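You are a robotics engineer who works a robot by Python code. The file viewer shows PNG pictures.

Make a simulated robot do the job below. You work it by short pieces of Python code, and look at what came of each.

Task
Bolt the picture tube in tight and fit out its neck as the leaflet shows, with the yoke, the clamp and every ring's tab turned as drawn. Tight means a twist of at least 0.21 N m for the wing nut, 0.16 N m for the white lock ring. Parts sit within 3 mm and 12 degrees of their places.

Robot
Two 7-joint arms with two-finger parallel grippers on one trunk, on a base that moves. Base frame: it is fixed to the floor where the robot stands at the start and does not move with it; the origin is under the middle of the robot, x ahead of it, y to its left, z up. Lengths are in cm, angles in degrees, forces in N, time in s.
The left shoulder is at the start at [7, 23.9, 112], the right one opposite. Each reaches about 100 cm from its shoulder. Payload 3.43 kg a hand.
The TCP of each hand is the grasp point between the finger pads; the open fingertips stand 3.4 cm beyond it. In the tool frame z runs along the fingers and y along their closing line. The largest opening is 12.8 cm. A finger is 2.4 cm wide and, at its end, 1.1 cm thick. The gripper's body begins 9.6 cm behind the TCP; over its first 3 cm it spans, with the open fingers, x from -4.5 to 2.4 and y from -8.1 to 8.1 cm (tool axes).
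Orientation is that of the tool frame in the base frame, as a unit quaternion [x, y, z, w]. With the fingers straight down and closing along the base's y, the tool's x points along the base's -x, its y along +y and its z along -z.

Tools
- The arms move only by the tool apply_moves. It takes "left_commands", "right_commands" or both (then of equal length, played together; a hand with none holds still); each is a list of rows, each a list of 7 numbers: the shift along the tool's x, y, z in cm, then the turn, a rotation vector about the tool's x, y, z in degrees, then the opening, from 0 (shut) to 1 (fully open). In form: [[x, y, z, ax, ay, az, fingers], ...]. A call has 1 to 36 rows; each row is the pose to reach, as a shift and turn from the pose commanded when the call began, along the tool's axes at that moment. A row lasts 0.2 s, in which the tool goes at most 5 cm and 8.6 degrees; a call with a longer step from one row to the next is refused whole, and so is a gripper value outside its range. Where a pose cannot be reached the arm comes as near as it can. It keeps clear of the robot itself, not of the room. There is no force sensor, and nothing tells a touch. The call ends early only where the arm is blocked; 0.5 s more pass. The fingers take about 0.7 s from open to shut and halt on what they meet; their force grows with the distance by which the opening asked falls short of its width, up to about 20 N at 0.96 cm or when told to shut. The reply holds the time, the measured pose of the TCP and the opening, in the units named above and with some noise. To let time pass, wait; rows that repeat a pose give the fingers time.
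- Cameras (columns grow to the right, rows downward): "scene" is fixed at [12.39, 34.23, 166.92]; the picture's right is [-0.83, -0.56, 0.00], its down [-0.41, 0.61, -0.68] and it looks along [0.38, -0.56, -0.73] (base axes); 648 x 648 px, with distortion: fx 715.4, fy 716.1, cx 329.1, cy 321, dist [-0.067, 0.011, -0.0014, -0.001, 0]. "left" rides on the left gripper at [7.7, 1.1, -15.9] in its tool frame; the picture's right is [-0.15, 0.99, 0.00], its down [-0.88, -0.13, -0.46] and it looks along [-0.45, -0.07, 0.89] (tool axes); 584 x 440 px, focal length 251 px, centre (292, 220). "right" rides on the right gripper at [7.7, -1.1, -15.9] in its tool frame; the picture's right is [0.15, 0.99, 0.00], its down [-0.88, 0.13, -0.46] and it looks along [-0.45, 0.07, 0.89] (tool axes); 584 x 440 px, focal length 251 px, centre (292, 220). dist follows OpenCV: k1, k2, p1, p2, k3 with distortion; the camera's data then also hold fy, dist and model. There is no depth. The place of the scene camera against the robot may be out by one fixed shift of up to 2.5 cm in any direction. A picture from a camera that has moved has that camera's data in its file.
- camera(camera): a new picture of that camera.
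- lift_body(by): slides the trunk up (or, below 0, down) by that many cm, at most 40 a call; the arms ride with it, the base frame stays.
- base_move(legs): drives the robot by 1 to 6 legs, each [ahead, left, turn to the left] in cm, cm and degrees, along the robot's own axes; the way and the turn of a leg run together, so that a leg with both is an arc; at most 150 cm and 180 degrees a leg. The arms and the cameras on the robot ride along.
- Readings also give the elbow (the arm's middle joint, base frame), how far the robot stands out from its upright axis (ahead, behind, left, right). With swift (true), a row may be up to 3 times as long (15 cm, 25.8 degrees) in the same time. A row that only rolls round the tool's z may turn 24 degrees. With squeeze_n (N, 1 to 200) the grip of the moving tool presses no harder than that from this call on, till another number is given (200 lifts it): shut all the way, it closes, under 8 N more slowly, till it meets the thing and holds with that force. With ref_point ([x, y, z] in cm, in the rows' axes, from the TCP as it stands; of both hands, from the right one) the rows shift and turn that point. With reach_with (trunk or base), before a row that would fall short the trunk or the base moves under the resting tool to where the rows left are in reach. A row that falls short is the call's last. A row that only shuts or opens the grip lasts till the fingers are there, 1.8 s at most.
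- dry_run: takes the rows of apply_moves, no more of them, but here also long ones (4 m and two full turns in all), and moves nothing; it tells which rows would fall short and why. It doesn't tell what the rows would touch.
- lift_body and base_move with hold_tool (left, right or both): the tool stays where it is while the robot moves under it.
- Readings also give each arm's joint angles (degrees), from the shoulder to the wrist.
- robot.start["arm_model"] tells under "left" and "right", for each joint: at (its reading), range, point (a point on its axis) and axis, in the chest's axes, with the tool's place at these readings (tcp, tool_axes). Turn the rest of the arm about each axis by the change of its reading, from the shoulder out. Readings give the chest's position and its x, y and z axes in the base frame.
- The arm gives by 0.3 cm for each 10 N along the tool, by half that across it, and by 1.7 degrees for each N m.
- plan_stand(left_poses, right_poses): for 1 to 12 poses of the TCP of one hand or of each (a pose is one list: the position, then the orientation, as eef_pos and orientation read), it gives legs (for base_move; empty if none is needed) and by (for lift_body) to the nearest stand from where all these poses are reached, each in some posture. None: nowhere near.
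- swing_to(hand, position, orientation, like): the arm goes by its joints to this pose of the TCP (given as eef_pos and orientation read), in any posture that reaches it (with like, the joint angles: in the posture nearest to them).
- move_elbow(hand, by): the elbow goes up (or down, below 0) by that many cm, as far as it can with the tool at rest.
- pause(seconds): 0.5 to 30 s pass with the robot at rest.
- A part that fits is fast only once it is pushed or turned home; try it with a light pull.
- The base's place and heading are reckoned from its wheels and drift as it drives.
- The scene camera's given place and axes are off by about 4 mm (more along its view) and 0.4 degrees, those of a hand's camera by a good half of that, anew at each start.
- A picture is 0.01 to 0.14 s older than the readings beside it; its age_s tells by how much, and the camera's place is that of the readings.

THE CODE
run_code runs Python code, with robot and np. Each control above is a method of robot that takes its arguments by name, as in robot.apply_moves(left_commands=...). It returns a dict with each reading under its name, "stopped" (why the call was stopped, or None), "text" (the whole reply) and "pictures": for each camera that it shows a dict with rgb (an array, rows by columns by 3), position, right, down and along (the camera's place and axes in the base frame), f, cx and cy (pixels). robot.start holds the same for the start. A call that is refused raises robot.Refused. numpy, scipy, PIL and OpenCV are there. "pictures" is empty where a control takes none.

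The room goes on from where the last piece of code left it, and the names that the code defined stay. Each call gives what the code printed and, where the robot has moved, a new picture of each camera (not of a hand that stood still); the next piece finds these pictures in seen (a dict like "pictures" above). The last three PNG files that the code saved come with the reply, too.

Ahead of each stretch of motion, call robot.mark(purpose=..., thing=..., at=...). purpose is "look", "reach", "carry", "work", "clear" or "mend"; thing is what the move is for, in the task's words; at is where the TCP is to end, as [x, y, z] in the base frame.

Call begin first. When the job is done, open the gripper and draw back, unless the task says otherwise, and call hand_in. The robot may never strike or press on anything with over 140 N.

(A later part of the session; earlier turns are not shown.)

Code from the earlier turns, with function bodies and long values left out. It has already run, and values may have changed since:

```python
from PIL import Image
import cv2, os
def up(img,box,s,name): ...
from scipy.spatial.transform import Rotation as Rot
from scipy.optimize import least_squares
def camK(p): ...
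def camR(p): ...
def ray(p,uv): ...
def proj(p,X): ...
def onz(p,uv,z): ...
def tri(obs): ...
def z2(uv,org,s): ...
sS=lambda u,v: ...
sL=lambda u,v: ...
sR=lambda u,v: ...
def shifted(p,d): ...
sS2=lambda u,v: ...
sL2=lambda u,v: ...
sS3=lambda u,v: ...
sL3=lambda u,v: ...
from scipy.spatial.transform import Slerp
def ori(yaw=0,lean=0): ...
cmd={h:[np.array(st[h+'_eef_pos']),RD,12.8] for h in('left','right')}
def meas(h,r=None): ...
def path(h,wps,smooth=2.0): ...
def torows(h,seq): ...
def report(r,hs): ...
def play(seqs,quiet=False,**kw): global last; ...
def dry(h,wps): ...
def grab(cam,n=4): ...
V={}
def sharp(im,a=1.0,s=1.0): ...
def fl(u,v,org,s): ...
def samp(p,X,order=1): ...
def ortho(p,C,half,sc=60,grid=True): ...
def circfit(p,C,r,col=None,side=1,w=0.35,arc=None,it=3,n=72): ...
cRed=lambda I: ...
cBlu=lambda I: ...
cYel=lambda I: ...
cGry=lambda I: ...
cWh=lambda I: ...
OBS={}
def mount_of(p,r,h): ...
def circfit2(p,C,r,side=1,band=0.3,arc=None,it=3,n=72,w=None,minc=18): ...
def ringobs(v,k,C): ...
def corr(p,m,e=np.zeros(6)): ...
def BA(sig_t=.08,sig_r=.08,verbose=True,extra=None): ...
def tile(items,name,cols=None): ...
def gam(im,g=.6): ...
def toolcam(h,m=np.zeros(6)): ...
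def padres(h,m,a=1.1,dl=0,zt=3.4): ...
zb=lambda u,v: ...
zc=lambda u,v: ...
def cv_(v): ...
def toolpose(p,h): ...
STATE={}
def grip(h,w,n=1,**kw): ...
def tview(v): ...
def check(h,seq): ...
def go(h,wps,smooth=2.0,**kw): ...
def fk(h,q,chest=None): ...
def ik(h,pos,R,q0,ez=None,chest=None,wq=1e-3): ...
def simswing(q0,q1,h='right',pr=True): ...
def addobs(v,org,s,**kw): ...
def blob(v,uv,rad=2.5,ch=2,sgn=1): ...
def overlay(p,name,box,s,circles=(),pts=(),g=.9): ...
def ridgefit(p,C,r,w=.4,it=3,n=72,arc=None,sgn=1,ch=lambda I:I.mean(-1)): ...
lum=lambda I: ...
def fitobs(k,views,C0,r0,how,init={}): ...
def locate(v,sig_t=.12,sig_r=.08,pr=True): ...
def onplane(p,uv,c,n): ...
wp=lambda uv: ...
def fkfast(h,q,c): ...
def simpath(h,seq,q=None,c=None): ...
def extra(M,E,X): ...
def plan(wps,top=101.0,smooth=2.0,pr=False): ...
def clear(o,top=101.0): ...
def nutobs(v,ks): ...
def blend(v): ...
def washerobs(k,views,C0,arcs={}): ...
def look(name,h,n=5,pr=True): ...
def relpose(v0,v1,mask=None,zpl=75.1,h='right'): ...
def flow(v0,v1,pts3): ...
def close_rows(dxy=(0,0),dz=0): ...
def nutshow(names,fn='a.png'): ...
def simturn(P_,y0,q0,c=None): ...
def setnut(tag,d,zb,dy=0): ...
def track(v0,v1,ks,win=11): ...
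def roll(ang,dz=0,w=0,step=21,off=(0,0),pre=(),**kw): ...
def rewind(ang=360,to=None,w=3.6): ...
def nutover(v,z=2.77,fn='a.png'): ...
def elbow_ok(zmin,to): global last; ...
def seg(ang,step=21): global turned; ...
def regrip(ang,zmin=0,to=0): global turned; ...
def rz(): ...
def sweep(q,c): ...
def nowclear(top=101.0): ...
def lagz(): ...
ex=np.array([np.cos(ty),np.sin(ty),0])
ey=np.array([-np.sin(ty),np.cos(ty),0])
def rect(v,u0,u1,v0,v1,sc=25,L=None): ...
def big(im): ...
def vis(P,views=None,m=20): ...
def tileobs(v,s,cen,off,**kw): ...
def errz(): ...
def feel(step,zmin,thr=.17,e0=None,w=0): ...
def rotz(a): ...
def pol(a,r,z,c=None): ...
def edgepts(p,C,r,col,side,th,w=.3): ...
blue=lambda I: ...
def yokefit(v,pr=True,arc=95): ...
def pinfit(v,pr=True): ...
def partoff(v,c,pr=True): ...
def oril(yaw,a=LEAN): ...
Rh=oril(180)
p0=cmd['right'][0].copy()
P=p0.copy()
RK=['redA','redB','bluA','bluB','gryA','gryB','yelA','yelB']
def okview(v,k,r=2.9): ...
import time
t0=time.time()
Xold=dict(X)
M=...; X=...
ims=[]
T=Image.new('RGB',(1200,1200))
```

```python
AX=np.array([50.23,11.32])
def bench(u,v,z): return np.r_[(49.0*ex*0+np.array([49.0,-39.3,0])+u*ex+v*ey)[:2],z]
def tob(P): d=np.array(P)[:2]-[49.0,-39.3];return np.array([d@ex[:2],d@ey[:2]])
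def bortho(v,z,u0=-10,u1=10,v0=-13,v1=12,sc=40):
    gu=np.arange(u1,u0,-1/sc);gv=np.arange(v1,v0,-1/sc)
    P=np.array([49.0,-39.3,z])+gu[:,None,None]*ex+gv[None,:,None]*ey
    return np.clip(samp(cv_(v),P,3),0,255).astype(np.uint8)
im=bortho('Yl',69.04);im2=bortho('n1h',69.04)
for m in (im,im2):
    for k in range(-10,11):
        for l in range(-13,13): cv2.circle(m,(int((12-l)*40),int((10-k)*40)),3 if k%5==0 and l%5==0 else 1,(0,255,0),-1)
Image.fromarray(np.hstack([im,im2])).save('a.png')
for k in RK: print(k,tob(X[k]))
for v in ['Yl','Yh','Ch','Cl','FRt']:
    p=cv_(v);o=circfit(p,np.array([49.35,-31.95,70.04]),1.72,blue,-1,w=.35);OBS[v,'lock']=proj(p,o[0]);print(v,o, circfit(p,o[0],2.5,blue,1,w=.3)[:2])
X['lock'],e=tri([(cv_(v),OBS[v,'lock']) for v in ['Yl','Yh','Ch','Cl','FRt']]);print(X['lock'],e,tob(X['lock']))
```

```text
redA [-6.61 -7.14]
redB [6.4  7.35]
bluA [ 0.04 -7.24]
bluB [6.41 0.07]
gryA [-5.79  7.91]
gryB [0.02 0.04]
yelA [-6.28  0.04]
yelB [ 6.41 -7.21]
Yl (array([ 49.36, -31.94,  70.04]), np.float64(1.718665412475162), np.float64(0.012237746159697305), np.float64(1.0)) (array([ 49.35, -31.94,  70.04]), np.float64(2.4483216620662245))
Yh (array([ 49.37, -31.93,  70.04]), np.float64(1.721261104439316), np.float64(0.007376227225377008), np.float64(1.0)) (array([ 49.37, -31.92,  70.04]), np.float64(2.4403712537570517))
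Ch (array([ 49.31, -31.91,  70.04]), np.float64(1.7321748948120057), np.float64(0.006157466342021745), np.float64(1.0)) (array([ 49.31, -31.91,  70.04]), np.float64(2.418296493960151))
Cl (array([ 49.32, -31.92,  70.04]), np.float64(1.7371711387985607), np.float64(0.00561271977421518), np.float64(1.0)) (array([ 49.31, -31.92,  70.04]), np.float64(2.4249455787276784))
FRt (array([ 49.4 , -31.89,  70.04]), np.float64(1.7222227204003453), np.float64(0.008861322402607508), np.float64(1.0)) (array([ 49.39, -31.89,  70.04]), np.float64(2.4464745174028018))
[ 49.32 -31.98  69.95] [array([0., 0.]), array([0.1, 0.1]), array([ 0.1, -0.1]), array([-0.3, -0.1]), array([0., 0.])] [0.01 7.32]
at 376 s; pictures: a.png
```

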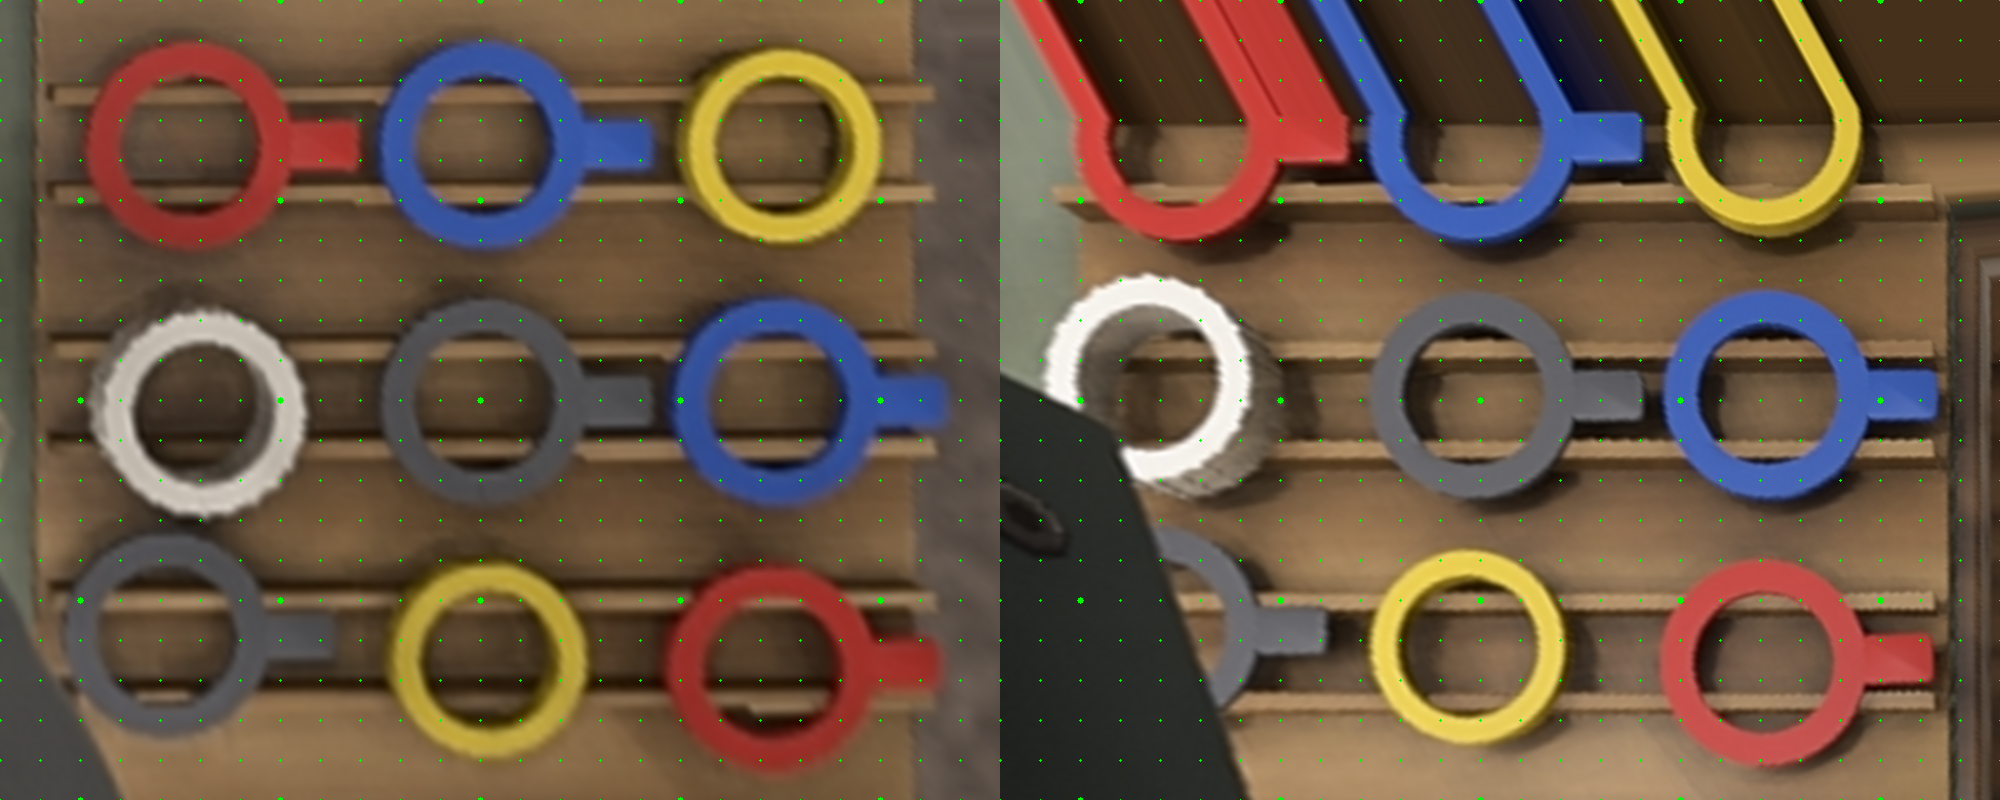

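```python
RAILS=[7.65,5.15,1.3,-1.2,-5.0,-7.52]
present=set(RK+['lock'])
RO={'r':2.6,'b':2.6,'g':2.6,'y':2.41,'l':2.55}
def obst(k,pres):
    th=np.linspace(0,2*np.pi,160);rs=[]
    for j in pres:
        if j==k:continue
        c=tob(X[j]);rs.append(c+RO[j[0]]*np.c_[np.cos(th),np.sin(th)])
        if j[0] in 'rbg': rs.append(c+np.array([[a,-b_] for a in(-.6,0,.6) for b_ in np.linspace(2.6,4.3,10)]))
    rl=np.array([[u+d,v] for u in RAILS for d in(-.2,.2) for v in np.arange(-11.35,10.65,.08)])
    return (np.vstack(rs) if rs else np.array([[99,99.]])),rl
def fclear(k,dl,w,s,pres,ob=None):
    c=tob(X[k]);n=np.array([np.cos(np.radians(dl)),np.sin(np.radians(dl))]);t=np.array([-n[1],n[0]]);out=[]
    for P in (ob or obst(k,pres)):
        q=P-c-s*t;a=np.abs(np.abs(q@n)-(w/2+.595))-.565;b_=np.abs(q@t)-1.2
        out.append((np.hypot(np.maximum(a,0),np.maximum(b_,0))+np.minimum(np.maximum(a,b_),0)).min())
    return np.array(out)
def best(k,pres,sg,w,srange=(0,)):
    ob=obst(k,pres);r=[(fclear(k,sg*d,w,s,pres,ob).min(),sg*d,s,fclear(k,sg*d,w,s,pres,ob).round(2)) for d in range(0,62,1) for s in srange]
    return max(r,key=lambda x:round(min(x[0],.9),2)-abs(x[1])*1e-4-abs(x[2])*.02)[1:]
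pres=set(present)
for k in ['gryA','gryB','yelA','redA','redB','yelB','bluA','bluB','lock']:
    D=2*RO[k[0]]
    for sg in (1,-1):
        print(k,sg,'closed',best(k,pres,sg,D-.1),'closed+s',best(k,pres,sg,D-.1,np.arange(-.4,.41,.2)),'open1',best(k,pres,sg,D+.9,np.arange(-.4,.41,.2)),'open1.6',best(k,pres,sg,D+1.6,np.arange(-.4,.41,.2)))
    pres.discard(k)
```

```text
gryA 1 closed (28, 0, array([-0.14, -0.15])) closed+s (26, np.float64(0.4), array([0.04, 0.05])) open1 (32, np.float64(0.4), array([0.25, 0.25])) open1.6 (38, np.float64(0.4), array([0.68, 0.28]))
gryA -1 closed (-33, 0, array([-0.32, -0.29])) closed+s (-32, np.float64(-0.4), array([-0.14, -0.11])) open1 (-39, np.float64(-0.4), array([-0.04, -0.01])) open1.6 (-44, np.float64(-0.4), array([0.26, 0.19]))
gryB 1 closed (31, 0, array([0.14, 0.11])) closed+s (31, np.float64(0.0), array([0.14, 0.11])) open1 (38, np.float64(0.0), array([0.24, 0.21])) open1.6 (41, np.float64(0.0), array([0.39, 0.32]))
gryB -1 closed (-30, 0, array([0.12, 0.16])) closed+s (-30, np.float64(0.0), array([0.12, 0.16])) open1 (-37, np.float64(0.0), array([0.21, 0.26])) open1.6 (-40, np.float64(0.0), array([0.34, 0.38]))
yelA 1 closed (0, 0, array([3.72, 0.91])) closed+s (0, np.float64(0.0), array([3.72, 0.91])) open1 (0, np.float64(0.0), array([3.9 , 0.86])) open1.6 (28, np.float64(0.4), array([2.43, 0.63]))
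yelA -1 closed (0, 0, array([3.72, 0.91])) closed+s (0, np.float64(0.0), array([3.72, 0.91])) open1 (0, np.float64(0.0), array([3.9 , 0.86])) open1.6 (-28, np.float64(-0.4), array([2.29, 0.63]))
redA 1 closed (0, 0, array([0.34, 0.77])) closed+s (0, np.float64(0.0), array([0.34, 0.77])) open1 (27, np.float64(0.4), array([0.25, 0.21])) open1.6 (31, np.float64(0.4), array([0.32, 0.31]))
redA -1 closed (0, 0, array([0.34, 0.77])) closed+s (0, np.float64(0.0), array([0.34, 0.77])) open1 (-27, np.float64(-0.4), array([0.16, 0.21])) open1.6 (-32, np.float64(-0.4), array([0.27, 0.25]))
redB 1 closed (30, 0, array([0.15, 0.18])) closed+s (24, np.float64(-0.4), array([0.23, 0.26])) open1 (32, np.float64(-0.4), array([0.29, 0.32])) open1.6 (38, np.float64(-0.2), array([0.4 , 0.39]))
redB -1 closed (-30, 0, array([0.16, 0.19])) closed+s (-24, np.float64(0.4), array([0.24, 0.26])) open1 (-32, np.float64(0.4), array([0.31, 0.32])) open1.6 (-35, np.float64(0.4), array([0.41, 0.45]))
yelB 1 closed (0, 0, array([0.25, 0.93])) closed+s (0, np.float64(0.0), array([0.25, 0.93])) open1 (33, np.float64(-0.2), array([0.2, 0.2])) open1.6 (34, np.float64(-0.4), array([0.3 , 0.33]))
yelB -1 closed (0, 0, array([0.25, 0.93])) closed+s (0, np.float64(0.0), array([0.25, 0.93])) open1 (-30, np.float64(0.4), array([0.24, 0.24])) open1.6 (-34, np.float64(0.4), array([0.33, 0.33]))
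bluA 1 closed (0, 0, array([2.74, 1.12])) closed+s (0, np.float64(0.0), array([2.74, 1.12])) open1 (0, np.float64(0.0), array([2.39, 0.63])) open1.6 (38, np.float64(0.0), array([1.84, 0.5 ]))
bluA -1 closed (0, 0, array([2.74, 1.12])) closed+s (0, np.float64(0.0), array([2.74, 1.12])) open1 (0, np.float64(0.0), array([2.39, 0.63])) open1.6 (-38, np.float64(0.0), array([4.78, 0.5 ]))
bluB 1 closed (0, 0, array([4.07, 1.12])) closed+s (0, np.float64(0.0), array([4.07, 1.12])) open1 (23, np.float64(-0.4), array([5.83, 0.72])) open1.6 (32, np.float64(-0.4), array([6.39, 0.6 ]))
bluB -1 closed (0, 0, array([4.07, 1.12])) closed+s (0, np.float64(0.0), array([4.07, 1.12])) open1 (-23, np.float64(0.4), array([2.65, 0.72])) open1.6 (-32, np.float64(0.4), array([2.3, 0.6]))
lock 1 closed (0, 0, array([131.43,   1.04])) closed+s (0, np.float64(0.0), array([131.43,   1.04])) open1 (0, np.float64(0.0), array([131.06,   0.65])) open1.6 (37, np.float64(0.0), array([130.31,   0.49]))
lock -1 closed (0, 0, array([131.43,   1.04])) closed+s (0, np.float64(0.0), array([131.43,   1.04])) open1 (0, np.float64(0.0), array([131.06,   0.65])) open1.6 (-37, np.float64(0.0), array([133.01,   0.49]))
at 376 s; pictures: none, as the robot has not moved
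```

```python
def gpose(k,dl,s=0,e=0,flip=0):
    a=np.radians(dl-2.4);n=np.array([np.cos(a),np.sin(a),0]);t=np.array([-n[1],n[0],0])
    return X[k]+s*t+e*n, ori(87.6+dl-180*flip)
def gclear(k,dl,w,s,e,pres):
    old=X[k].copy();a=np.radians(dl-2.4);X[k]=old+e*np.array([np.cos(a),np.sin(a),0]);r=fclear(k,dl,w,s,pres);X[k]=old;return r.round(2)
for a in [(37,6.8,.4,-.15),(36,6.8,.4,-.2),(33,6.4,.35,-.25),(29,6.0,.3,-.3),(29,5.1,.3,-.3),(27,5.1,.3,-.3),(27,6.0,.3,-.3)]: print(a,gclear('gryA',*a,present))
P0=cmd['right'][0].copy();P0[2]=97.7
G,RG=gpose('gryA',37,.4,-.15)
wps=[([50,11.38,105.6],oril(180,8),5.6,3),([47,0,105],ori(165),6,4.5),([44.5,-24,88],ori(135),6.8,4.5),([G[0],G[1],77],RG,6.8,4.5),([G[0],G[1],73.9],RG,6.8,2.2)]
robot.mark(purpose='clear',thing='brass holder',at=[50,11.38,105.6])
play({'right':[(P0,Rh,0),(P0,Rh,5.6)]},quiet=True)
seq=path('right',wps,1.5)
print(np.round([np.r_[s[0],s[1].inv().apply(np.r_[AX,101]-s[0])] for s in seq[:8]],1))
plan(wps,smooth=1.5);check('right',seq)
```

```text
(37, 6.8, 0.4, -0.15) [0.6  0.38]
(36, 6.8, 0.4, -0.2) [0.53 0.39]
(33, 6.4, 0.35, -0.25) [0.28 0.48]
(29, 6.0, 0.3, -0.3) [0.05 0.54]
(29, 5.1, 0.3, -0.3) [0.24 0.15]
(27, 5.1, 0.3, -0.3) [0.16 0.23]
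(27, 6.0, 0.3, -0.3) [-0.05  0.54]
[[ 49.4  11.4  98.7   1.7   0.   -1.7]
 [ 49.6  11.4 101.3   0.5   0.    0.5]
 [ 49.8  11.2 104.1  -0.2  -0.1   3.1]
 [ 49.4   9.  105.4   0.2  -2.4   4.4]
 [ 48.3   4.8 105.3   0.7  -6.7   4.3]
 [ 47.3   0.7 104.7   0.2 -11.    3.7]
 [ 46.7  -3.1 102.8  -1.3 -14.8   1.8]
 [ 46.3  -6.7 100.3  -3.5 -18.1  -0.7]]
rows 18 min clearance upper/fore/hand [25.8 15.9  0.1] Jmin [  77.   20. -123.  106.   60.  -82.  -82.] Jmax [ 105.   72. -104.  132.   95.  -48.  -62.] end [  77.   69. -123.  106.   69.  -48.  -78.] [ 24. -46. 121.]
at 377 s; pictures: scene, right
```

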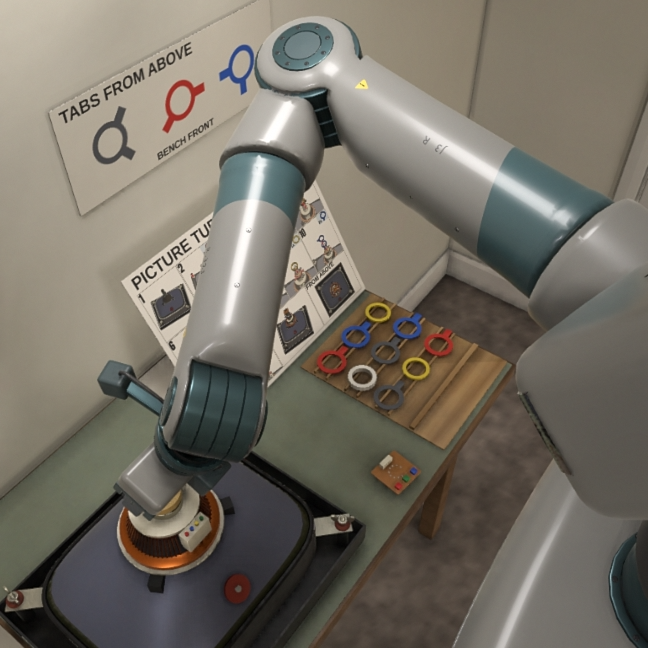

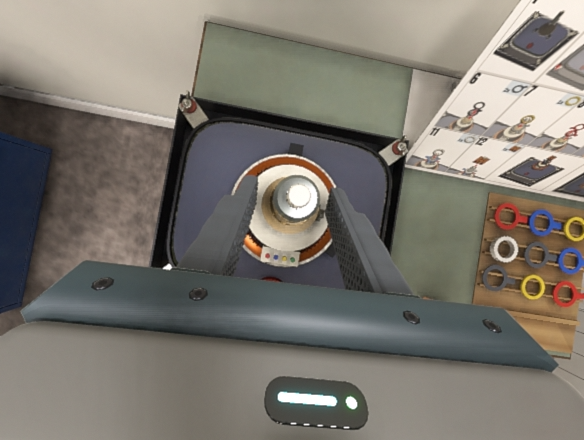

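```python
wps=[([50,11.38,107],oril(180,6),5.6,3.3),([47,0,106.5],ori(165),6,4.5),([44.5,-24,88],ori(135),6.8,4.5),([G[0],G[1],77],RG,6.8,4.5),([G[0],G[1],73.9],RG,6.8,2.2)]
seq=path('right',wps,1.5)
print(np.round([np.r_[s[0],s[1].inv().apply(np.r_[AX,101]-s[0])] for s in seq[:7]],1))
check('right',seq)
robot.mark(purpose='reach',thing='grey ring',at=[G[0],G[1],72.15])
play({'right':seq})
def ringloc(v,ks=None):
    for k in (ks or present):
        if k=='lock':
            if okview(v,k):
                try:o=circfit(cv_(v),X[k],1.72,blue,-1,w=.35);OBS[v,k]=proj(cv_(v),o[0])
                except Exception as e:print(k,e)
        elif okview(v,k) and not behindfinger(v,k): ringobs(v,k,onz(V[v],proj(cv_(v),X[k]),X[k][2]))
    return locate(v,sig_t=.15)
def behindfinger(v,k):
    tv=tview(v);t,R=toolpose(cv_(v),'right');w_=STATE[v][3];u=proj(cv_(v),X[k]);m=np.zeros((440,584),np.uint8)
    for sg in(1,-1):
        q=proj(tv,np.array([[x,sg*y,z] for x in(-1.2,1.2) for y,z in((w_/2,3.4),(w_/2+1.2,3.4),(w_/2,-6),(w_/2+2.5,-6))]))
        cv2.fillConvexPoly(m,cv2.convexHull(q.astype(np.int32)),1)
    th=np.linspace(0,2*np.pi,24);uu=np.clip(proj(cv_(v),X[k]+2.3*np.c_[np.cos(th),np.sin(th),0*th]).astype(int),0,[583,439])
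    return m[uu[:,1],uu[:,0]].mean()>.2
look('G1h','right',5);look('S14','scene',6)
t,R=ringloc('G1h');print('to go',G-t)
def footprint(v,G,RG,w,z=69.24,col='cyan'):
    return [([np.r_[(G+RG.apply([x,sg*y,0]))[:2],z] for x,y in((-1.2,w/2+.03),(1.2,w/2+.03),(1.2,w/2+1.16),(-1.2,w/2+1.16),(-1.2,w/2+.03))],col) for sg in(1,-1)]
overlay(cv_('G1h'),'a.png',(220,120,370,260),6,[(X['gryA'],2.6,'red')],footprint('G1h',t,R,6.8))
p=cv_('S14')
overlay(p,'b.png',(115,440,215,550),8,[(np.r_[AX,96.6],1.7,'yellow'),(np.r_[AX,93.6],2.5,'red'),(np.r_[AX,92.7],2.5,'red')])
```

```text
[[ 49.4  11.4  98.8   1.7   0.   -1.7]
 [ 49.6  11.4 101.5   0.4   0.    0.6]
 [ 49.8  11.4 104.6  -0.3   0.    3.6]
 [ 49.6   9.9 106.6  -0.   -1.4   5.6]
 [ 48.7   6.3 106.8   0.6  -5.1   5.8]
 [ 47.6   2.2 106.5   0.5  -9.4   5.5]
 [ 46.9  -1.5 105.2  -0.5 -13.3   4.2]]
right pos [ 43.08 -30.79  73.99] err [-0.12  0.12  0.09] rot err [-0.46 -0.14  0.22] w 6.83 J [75.4, 69.0, -121.5, 106.4, 67.1, -49.3, -77.0] elb [23.96, -46.76, 120.37]
t 381.9 stopped None
G1h tool [ 43.06 -30.73  74.  ] -cmd [-0.14  0.18  0.1 ] rot-cmd [-0.26 -0.13  0.21] w 6.83
G1h tool [ 43.19 -30.87  73.93] -cmd [-0.01  0.05  0.03] E [ 0.   -0.19 -0.02  0.01 -0.01  0.04] {'gryA': [-0.0, -0.0], 'yelA': [0.0, 0.2], 'lock': [0.0, -0.2]}
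to go [ 0.01 -0.05 -4.7 ]
at 382 s; pictures: scene, right, a.png, b.png
```

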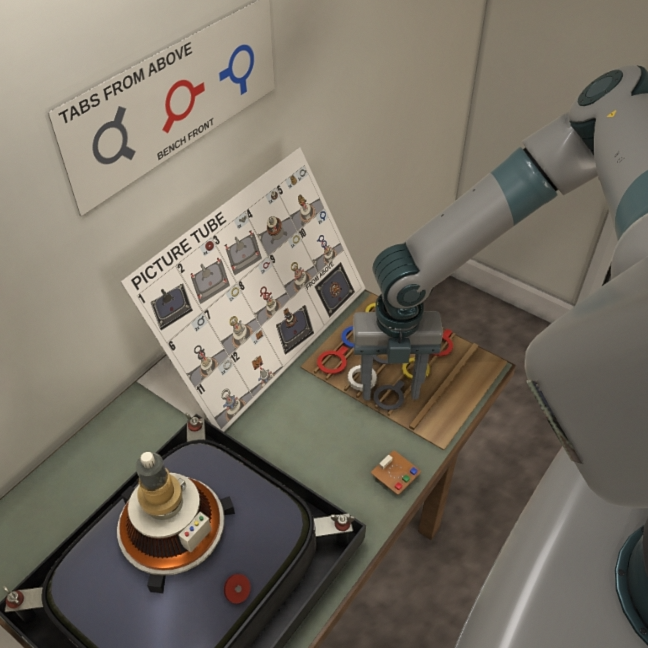

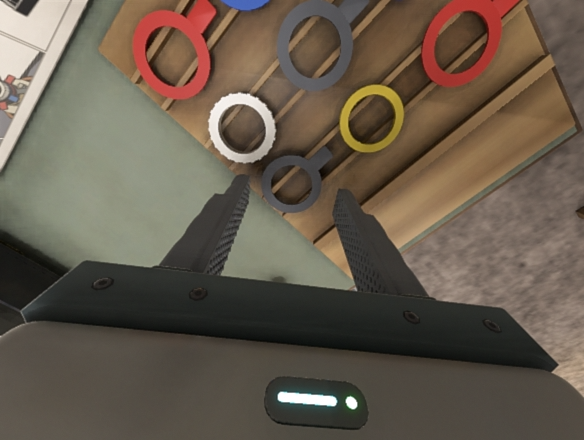

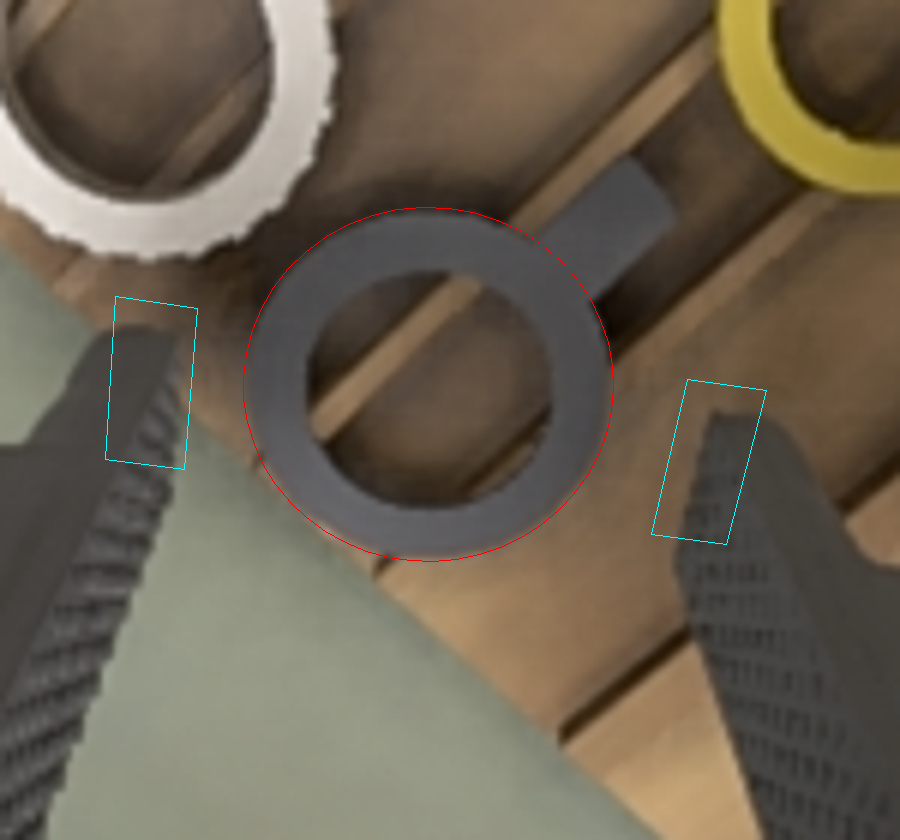

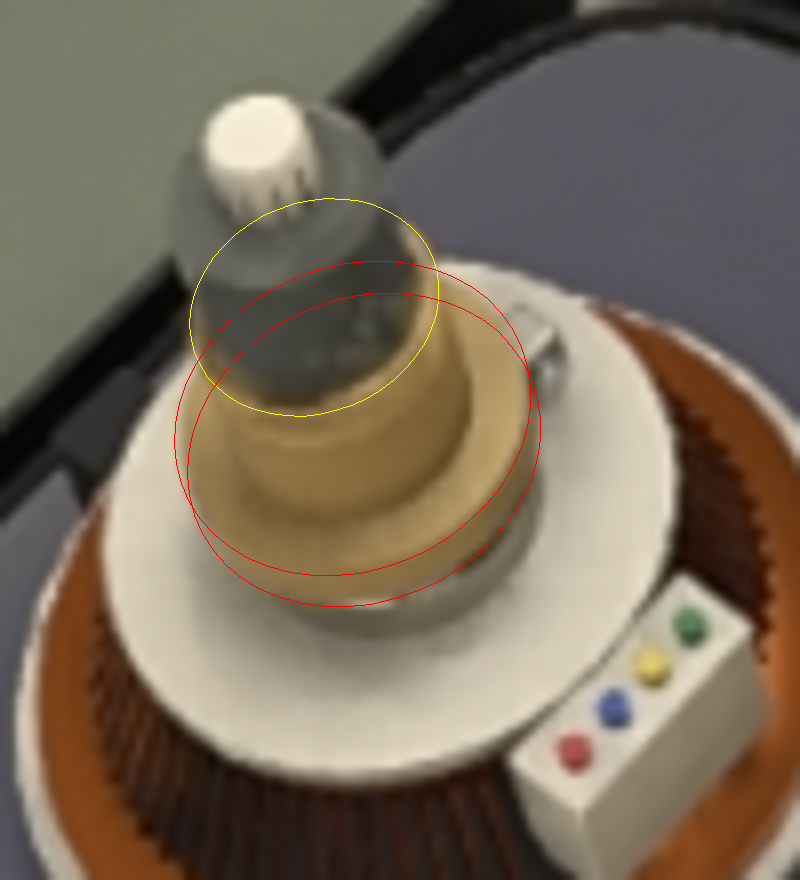

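```python
def pickring(v,k,openp,closep,ztcp=72.15,flip=0,wpre=None):
    t,R=toolpose(cv_(v),'right');off=cmd['right'][0]-t;off[:2]=off[:2]*.7+np.array([.02,.02])*.3;off[2]=off[2]*.5
    G0,R0=gpose(k,*openp,flip=flip);G1,R1=gpose(k,*closep,flip=flip);G0[2]=G1[2]=ztcp;w0=cmd['right'][2]
    go('right',[(G0+off,R0,w0,1.0)],1)
    if errz()>.3: print('LANDED?');return False
    D=2*RO[k[0]];wpre=wpre or D+.5+2*abs(closep[2])
    if openp!=closep:
        sl=Slerp([0,1],Rot.concatenate([R0,R1]))
        seq=[(G0+(G1-G0)*f+off,sl(f),w0+(wpre-w0)*g) for f,g in((.35,.6),(.75,1),(1,1))]+[(G1+off,R1,0)]
    else: seq=[(G1+off,R1,0)]
    play({'right':seq});return True
def heldring(v,k,zt,show=True):
    tv=tview(v);r=RO[k[0]]
    C1=circfit2(tv,np.array([0,0,zt]) if 'cR' not in globals() or cR is None else np.r_[cR[:2],zt],1.77,-1,band=.4,w=.55)
    C1=circfit2(tv,C1[0],1.77,-1,band=.4)
    C2=circfit2(tv,C1[0],r,1,band=.4,arc=[(-60,60),(120,240)])
    print('inner',C1,'outer',C2);C=C1[0];ang=None
    if k[0] in 'rbg':
        a=np.arange(0,360,1.);U=np.c_[np.cos(np.radians(a)),np.sin(np.radians(a)),0*a]
        c0=np.median(samp(tv,C+2.2*U),0);dd=np.mean([np.linalg.norm(samp(tv,C+rr*U)-c0,axis=1) for rr in(3.1,3.4,3.7,4.0)],0)
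        sc=np.convolve(np.r_[dd,dd,dd],np.ones(17)/17,'same')[360:720];fing=np.abs(np.abs(a-180)-90)<35;sc[fing]=999;ang=a[np.argmin(sc)];print('tab at',ang,'(tool frame)')
    if show:
        pts=[([C+Rot.from_euler('z',ang,degrees=True).apply(q) for q in([2.6,-.6,0],[4.3,-.6,0],[4.3,.6,0],[2.6,.6,0])],'lime')] if ang is not None else []
        overlay(tv,'a.png',(235,135,355,255),7,[(C,1.77,'cyan'),(C,r,'cyan')],pts,g=.7)
    return C,ang
cR=None
if pickring('G1h','gryA',(37,.4,-.15),(28,.3,-.3)):
    look('G1g','right',5);t,R=toolpose(cv_('G1g'),'right')
    cR,tab=heldring('G1g','gryA',t[2]-69.24)
```

```text
right pos [ 43.28 -30.85  72.24] err [0.07 0.09 0.11] rot err [-0.46 -0.14  0.22] w 6.83 J [73.3, 67.6, -121.6, 104.2, 66.6, -47.3, -76.8] elb [24.7, -46.07, 119.6]
t 383.0 stopped None
right pos [ 43.35 -31.17  72.14] err [ 0.19 -0.12  0.01] rot err [-0.   -0.   -0.02] w 4.96 J [72.2, 68.1, -120.0, 104.0, 67.0, -47.7, -68.8] elb [24.21, -46.59, 119.4]
t 384.9 stopped None
G1g tool [ 43.24 -31.1   72.13] -cmd [ 0.08 -0.05 -0.  ] rot-cmd [-0.03 -0.11 -0.04] w 4.96
inner (array([0.21, 0.03, 2.89]), np.float64(1.7345755194650991), np.float64(0.0162651146839774), 0.625) outer (array([ 0.19, -0.  ,  2.89]), np.float64(2.563568040882726), np.float64(0.006994360317773118), 0.6041666666666666)
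tab at 27.0 (tool frame)
at 385 s; pictures: scene, right, a.png
```

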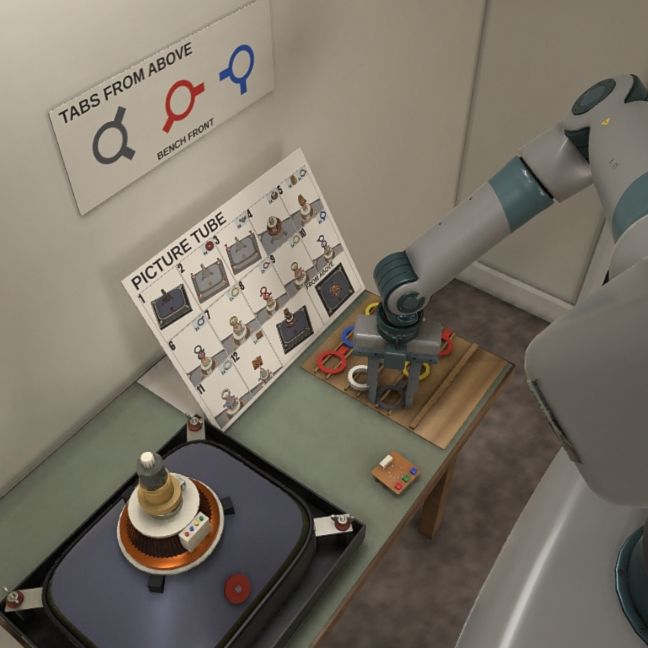

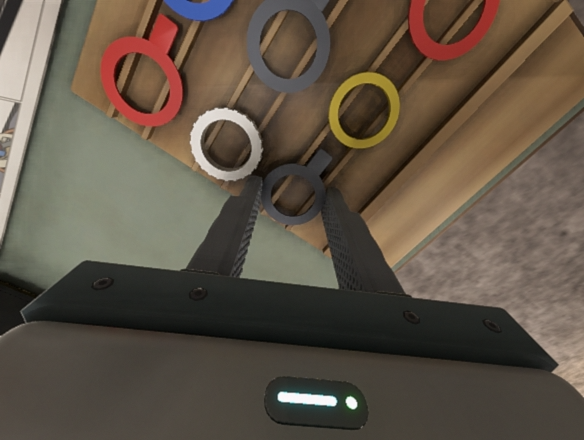

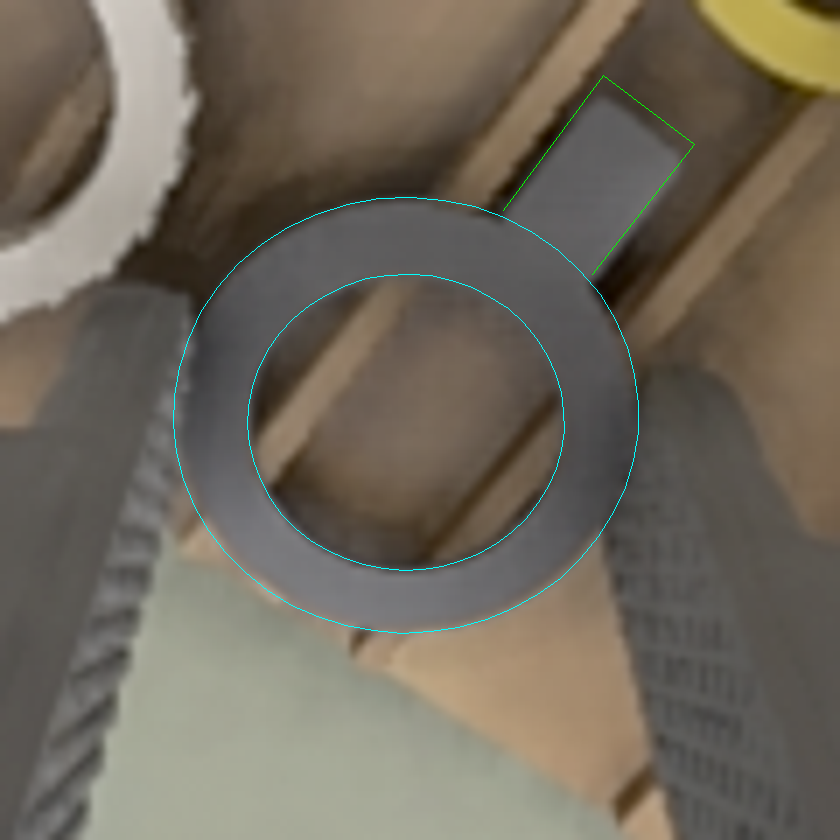

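```python
robot.mark(purpose='carry',thing='grey ring',at=[50.2,11.3,96.7])
P=cmd['right'][0]+[0,0,4]
go('right',[(P,cmd['right'][1],0,2)],1.5)
look('G1l','right',5);look('G1lS','scene',5)
cR,tab=heldring('G1l','gryA',cR[2])
def ringlines(C,R,ang,r=2.58,col='lime'):
    th=np.linspace(0,2*np.pi,49);U=np.c_[np.cos(th),np.sin(th),0*th]
    o=[(C+R.apply(U*r),col),(C+R.apply(U*1.76),col)]
    if ang is not None:o.append((C+R.apply(Rot.from_euler('z',ang,degrees=True).apply([[2.55,-.58,0],[4.22,-.58,0],[4.22,.58,0],[2.55,.58,0]])),col))
    return o
t,R=toolpose(cv_('G1l'),'right');p=cv_('G1lS');u=proj(p,t+R.apply(cR))
a=overlay(p,None,(u[0]-35,u[1]-35,u[0]+35,u[1]+35),10,[],ringlines(t+R.apply(cR),R,tab),g=.7)
p=cv_('G1h');u=proj(p,X['gryA'])
b_=overlay(p,None,(u[0]-50,u[1]-50,u[0]+50,u[1]+50),7,[],ringlines(X['gryA'],Rot.identity(),-92.4),g=.7)
T=Image.new('RGB',(1400,700));T.paste(a,(0,0));T.paste(b_,(700,0));T.save('b.png')
```

```text
right pos [ 43.13 -31.1   76.15] err [-0.03 -0.05  0.02] rot err [-0.06 -0.1  -0.02] w 4.96 J [77.5, 71.2, -120.6, 108.7, 68.6, -52.0, -69.4] elb [22.57, -47.62, 121.78]
t 386.1 stopped None
G1l tool [ 43.13 -31.05  76.08] -cmd [-0.04 -0.   -0.06] rot-cmd [-0.09 -0.13  0.05] w 4.96
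inner (array([0.23, 0.01, 2.89]), np.float64(1.7434975375014694), np.float64(0.013670477790288293), 0.7638888888888888) outer (array([0.2 , 0.01, 2.89]), np.float64(2.551979704062648), np.float64(0.013705296010469326), 0.5625)
tab at 26.0 (tool frame)
at 386 s; pictures: scene, right, a.png, b.png
```

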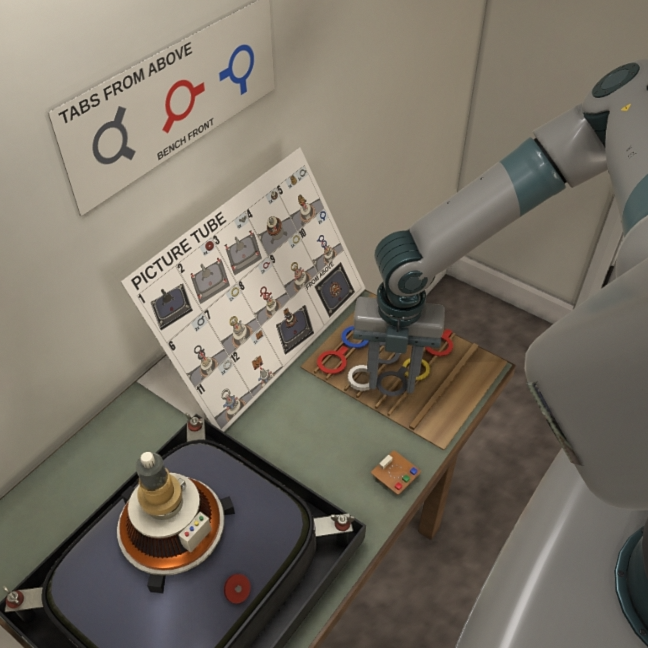

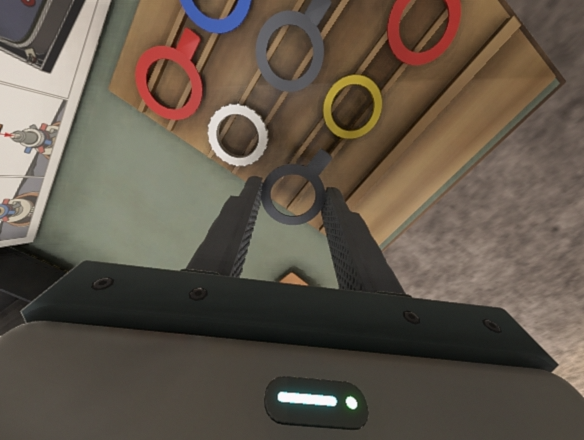

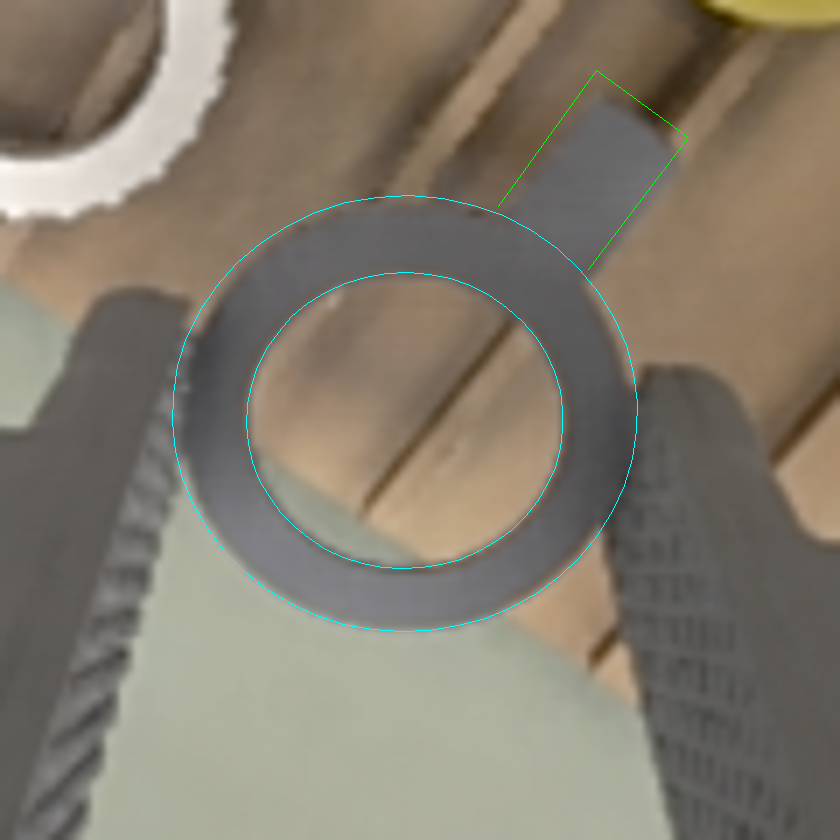

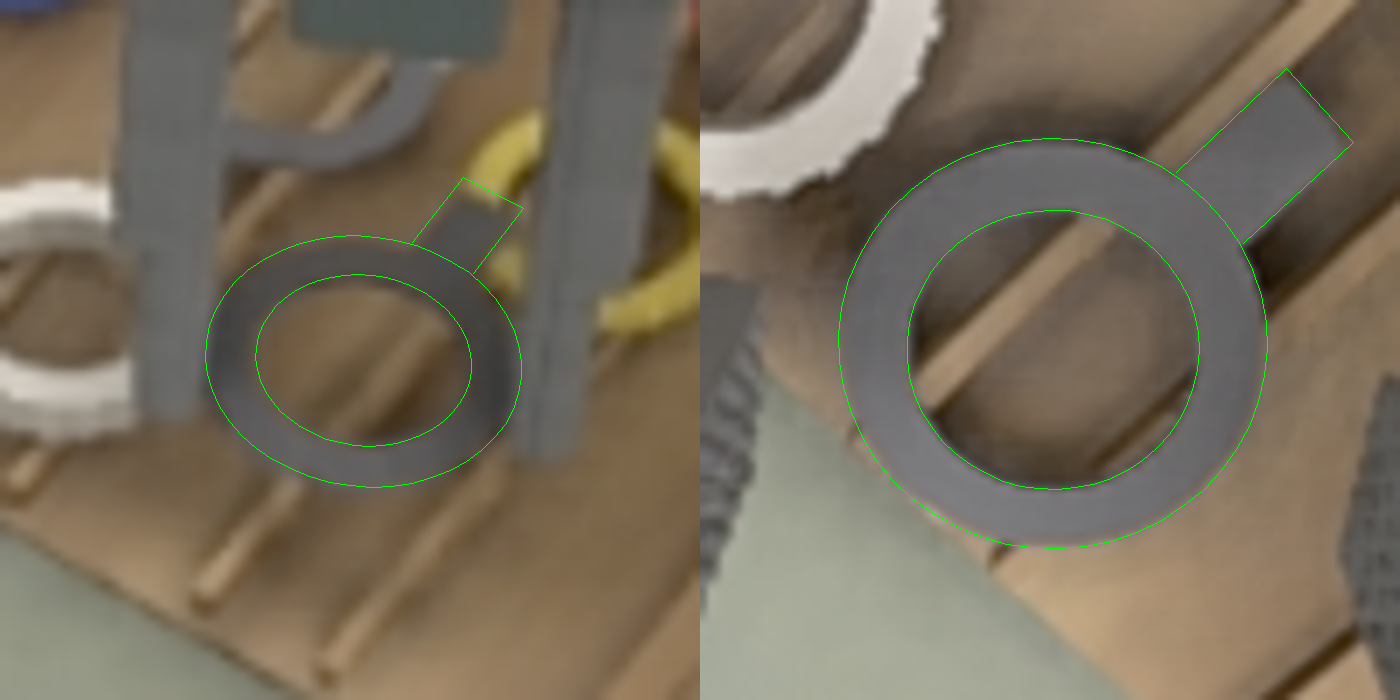

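```python
present.discard('gryA')
ringloc('G1g');ringloc('G1l')
def ringmodel(ro,tab,ri=1.765):
    a=np.radians(np.arange(0,360,5.));U=np.c_[np.cos(a),np.sin(a),0*a]
    P=[U*ri];N=[-U]
    m=np.abs((np.degrees(a)+180)%360-180)>17 if tab else np.ones(len(a),bool)
    P.append(U[m]*ro);N.append(U[m])
    if tab:
        for sg in(1,-1):
            x=np.linspace(2.85,4.0,7);P.append(np.c_[x,0*x+sg*.585,0*x]);N.append(np.tile([0,sg,0],(7,1)))
        y=np.linspace(-.35,.35,6);P.append(np.c_[0*y+4.23,y,0*y]);N.append(np.tile([1,0,0],(6,1)))
    return np.vstack(P),np.vstack(N).astype(float)
def edges3(p,P,N,w=.22,band=.3,minc=14):
    s=np.linspace(-band,w,36);I=samp(p,P[:,None]+N[:,None]*s[None,:,None],3);c0=np.median(I[:,:4].reshape(-1,3),0);out=np.full(len(P),np.nan)
    for i in range(len(P)):
        a=I[i,:3].mean(0)
        if np.linalg.norm(a-c0)>45:continue
        dv=I[i,-3:].mean(0)-a;L=np.linalg.norm(dv)
        if L<minc:continue
        t=(I[i]-a)@dv/L**2;j=np.argmax(t>.5)
        if j>0: out[i]=s[j-1]+(s[1]-s[0])*(.5-t[j-1])/(t[j]-t[j-1])
    return out
def posefit(views,C,ang,ro=2.59,tab=True,prior=(9,30),ri=1.765):
    """views share one frame; returns centre, tilt about x,y and tab angle"""
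    P0,N0=ringmodel(ro,tab,ri);x=np.r_[C,0,0,ang or 0]
    Rx=lambda x:Rot.from_rotvec(np.radians([x[3],x[4],0]))*Rot.from_euler('z',x[5],degrees=True)
    for it in range(4):
        D=[]
        for p in views:
            P=x[:3]+Rx(x).apply(P0);N=Rx(x).apply(N0);e=edges3(p,P,N,w=.35 if it==0 else .25);ok=~np.isnan(e)
            u=proj(p,P[ok]+N[ok]*e[ok,None]);tg=proj(p,P[ok]+.05*np.cross(Rx(x).apply([0,0,1]),N[ok]))-proj(p,P[ok]);n=np.c_[tg[:,1],-tg[:,0]];n/=np.linalg.norm(n,axis=1)[:,None];D.append((p,ok,u,n))
        def res(x): return np.concatenate([((proj(p,x[:3]+Rx(x).apply(P0[ok]))-u)*n).sum(1)/.15 for p,ok,u,n in D]+[[(x[2]-C[2])/prior[0],x[3]/prior[1],x[4]/prior[1],(x[5]-(ang or 0))/60]])
        f=least_squares(res,x,loss='cauchy');x=f.x
    sd=np.sqrt(np.diag(np.linalg.inv(f.jac.T@f.jac)));print('centre',x[:3],'tilt',x[3:5],'tab',x[5].round(1),'sd',sd,'n',[d[1].sum() for d in D]);return x
for v in ['G1h','G1g','G1l']:
    t,R=toolpose(cv_(v),'right');C=R.inv().apply(X['gryA']-t) if v=='G1h' else np.array([.2,0,2.89]);print(v,C)
    posefit([tview(v)],C,37 if v=='G1h' else 27)
```

```text
G1g tool [ 43.22 -31.14  72.21] -cmd [ 0.06 -0.09  0.08] E [ 0.04  0.02 -0.08  0.   -0.    0.02] {'redB': [-0.0, 0.0], 'yelA': [0.0, 0.1], 'lock': [-0.0, -0.1]}
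G1l tool [ 43.21 -31.05  76.11] -cmd [ 0.05 -0.   -0.02] E [-0.07 -0.02 -0.05  0.   -0.02  0.03] {'gryB': [0.0, 0.0], 'redB': [-0.0, -0.0], 'yelA': [0.0, 0.1], 'lock': [-0.0, -0.1]}
G1h [ 0.42 -0.13  4.7 ]
centre [ 0.33 -0.12  4.96] tilt [ 0.62 -0.44] tab 37.6 sd [0.01 0.   0.03 0.49 0.47 0.21] n [np.int64(157)]
G1g [0.2  0.   2.89]
centre [0.04 0.04 3.32] tilt [ 0.   -2.76] tab 29.1 sd [0.01 0.   0.03 0.62 0.62 0.24] n [np.int64(120)]
G1l [0.2  0.   2.89]
centre [0.16 0.03 3.09] tilt [-1.68  2.69] tab 27.0 sd [0.01 0.   0.04 0.4  0.53 0.16] n [np.int64(130)]
at 386 s; pictures: none, as the robot has not moved
```

```python
def yawfor(target,tab,near):
    y=target-2.4-180+tab
    return y+360*np.round((near-y)/360)
def yawof(R): 
    x=-R.apply([1,0,0]);return np.degrees(np.arctan2(x[1],x[0]))
def carry(c,yaw0,yaw1,zb=100.2,th=.2,bias_=(.06,.0)):
    P0=cmd['right'][0].copy();R1=ori(yaw1);xy=AX-R1.apply(c)[:2]+bias_;hb=c[2]+th
    y=lambda f:ori(yaw0+(yaw1-yaw0)*f);top=max(102.6+hb,106.3)
    wps=([(P0+[0,0,3.5],None,0,2.5)] if P0[2]<75 else [])+[([.6*P0[0]+.4*47,.6*P0[1]-.4*10,89],y(.3),0,4.5),([48.5,-3,top-1.2],y(.72),0,4.5),([xy[0],xy[1],top],R1,0,4.2),([xy[0],xy[1],zb+hb],R1,0,2)]
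    seq=path('right',wps,1.5);d=np.array([[np.linalg.norm(s[0][:2]-AX),s[0][2]] for s in seq]);m=(d[:,0]<7.5)&(d[:,0]>1)
    print('lowest pass',d[m,1].min()-max(hb,3.4));plan(wps,smooth=1.5);check('right',seq)
    if d[m,1].min()-max(hb,3.4)>101.7: return play({'right':seq})
    print('NOT RUN')
cR=np.array([.2,.02,2.95]);tab=27.5
y1=yawfor(-40,tab,150);print(y1)
carry(cR,115.6,y1)
def neckcheck(v,c,k,pin=False):
    look(v,'right',4);d=partoff(v,c)
    p=cv_(v);t,R=toolpose(p,'right');C=t+R.apply(c)
    if pin: q=pinfit(v);print('by pin',(q-C)[:2])
    overlay(p,'a.png',(232,125,357,250),7,[(C,1.76,'cyan'),(C,RO[k[0]],'cyan'),(np.r_[C[:2]+d,96.6],1.7,'red')],g=.7)
    return d
d=neckcheck('G1n',cR,'g',True)
```

```text
165.1
lowest pass 102.32134528473875
rows 16 min clearance upper/fore/hand [30.3 20.   0.3] Jmin [  79.   23. -120.  110.   70.  -80.  -75.] Jmax [ 104.   71. -101.  128.   98.  -53.  -71.] end [ 100.   23. -103.  115.   95.  -78.  -75.] [ 47. -22. 134.]
right pos [ 50.05  11.38 103.26] err [-0.05 -0.01 -0.09] rot err [-0.26 -0.2  -0.16] w 4.96 J [101.2, 23.3, -103.0, 116.3, 95.2, -78.0, -73.6] elb [47.03, -21.63, 133.96]
t 390.6 stopped None
G1n tool [ 49.96  11.34 103.28] -cmd [-0.14 -0.05 -0.07] rot-cmd [-0.14 -0.29 -0.15] w 4.96
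G1n disc [-0.09  0.03] r 4.13 e 0.005 n 58
G1n rim [-0.09  0.04] r 6.42 e 0.010 n 64
G1n need shift [-0.02  0.09] part z 100.33
G1n pin [-0.05  0.04] r 0.61 e 0.013 1.00
by pin [0.01 0.1 ]
at 391 s; pictures: scene, right, a.png
```

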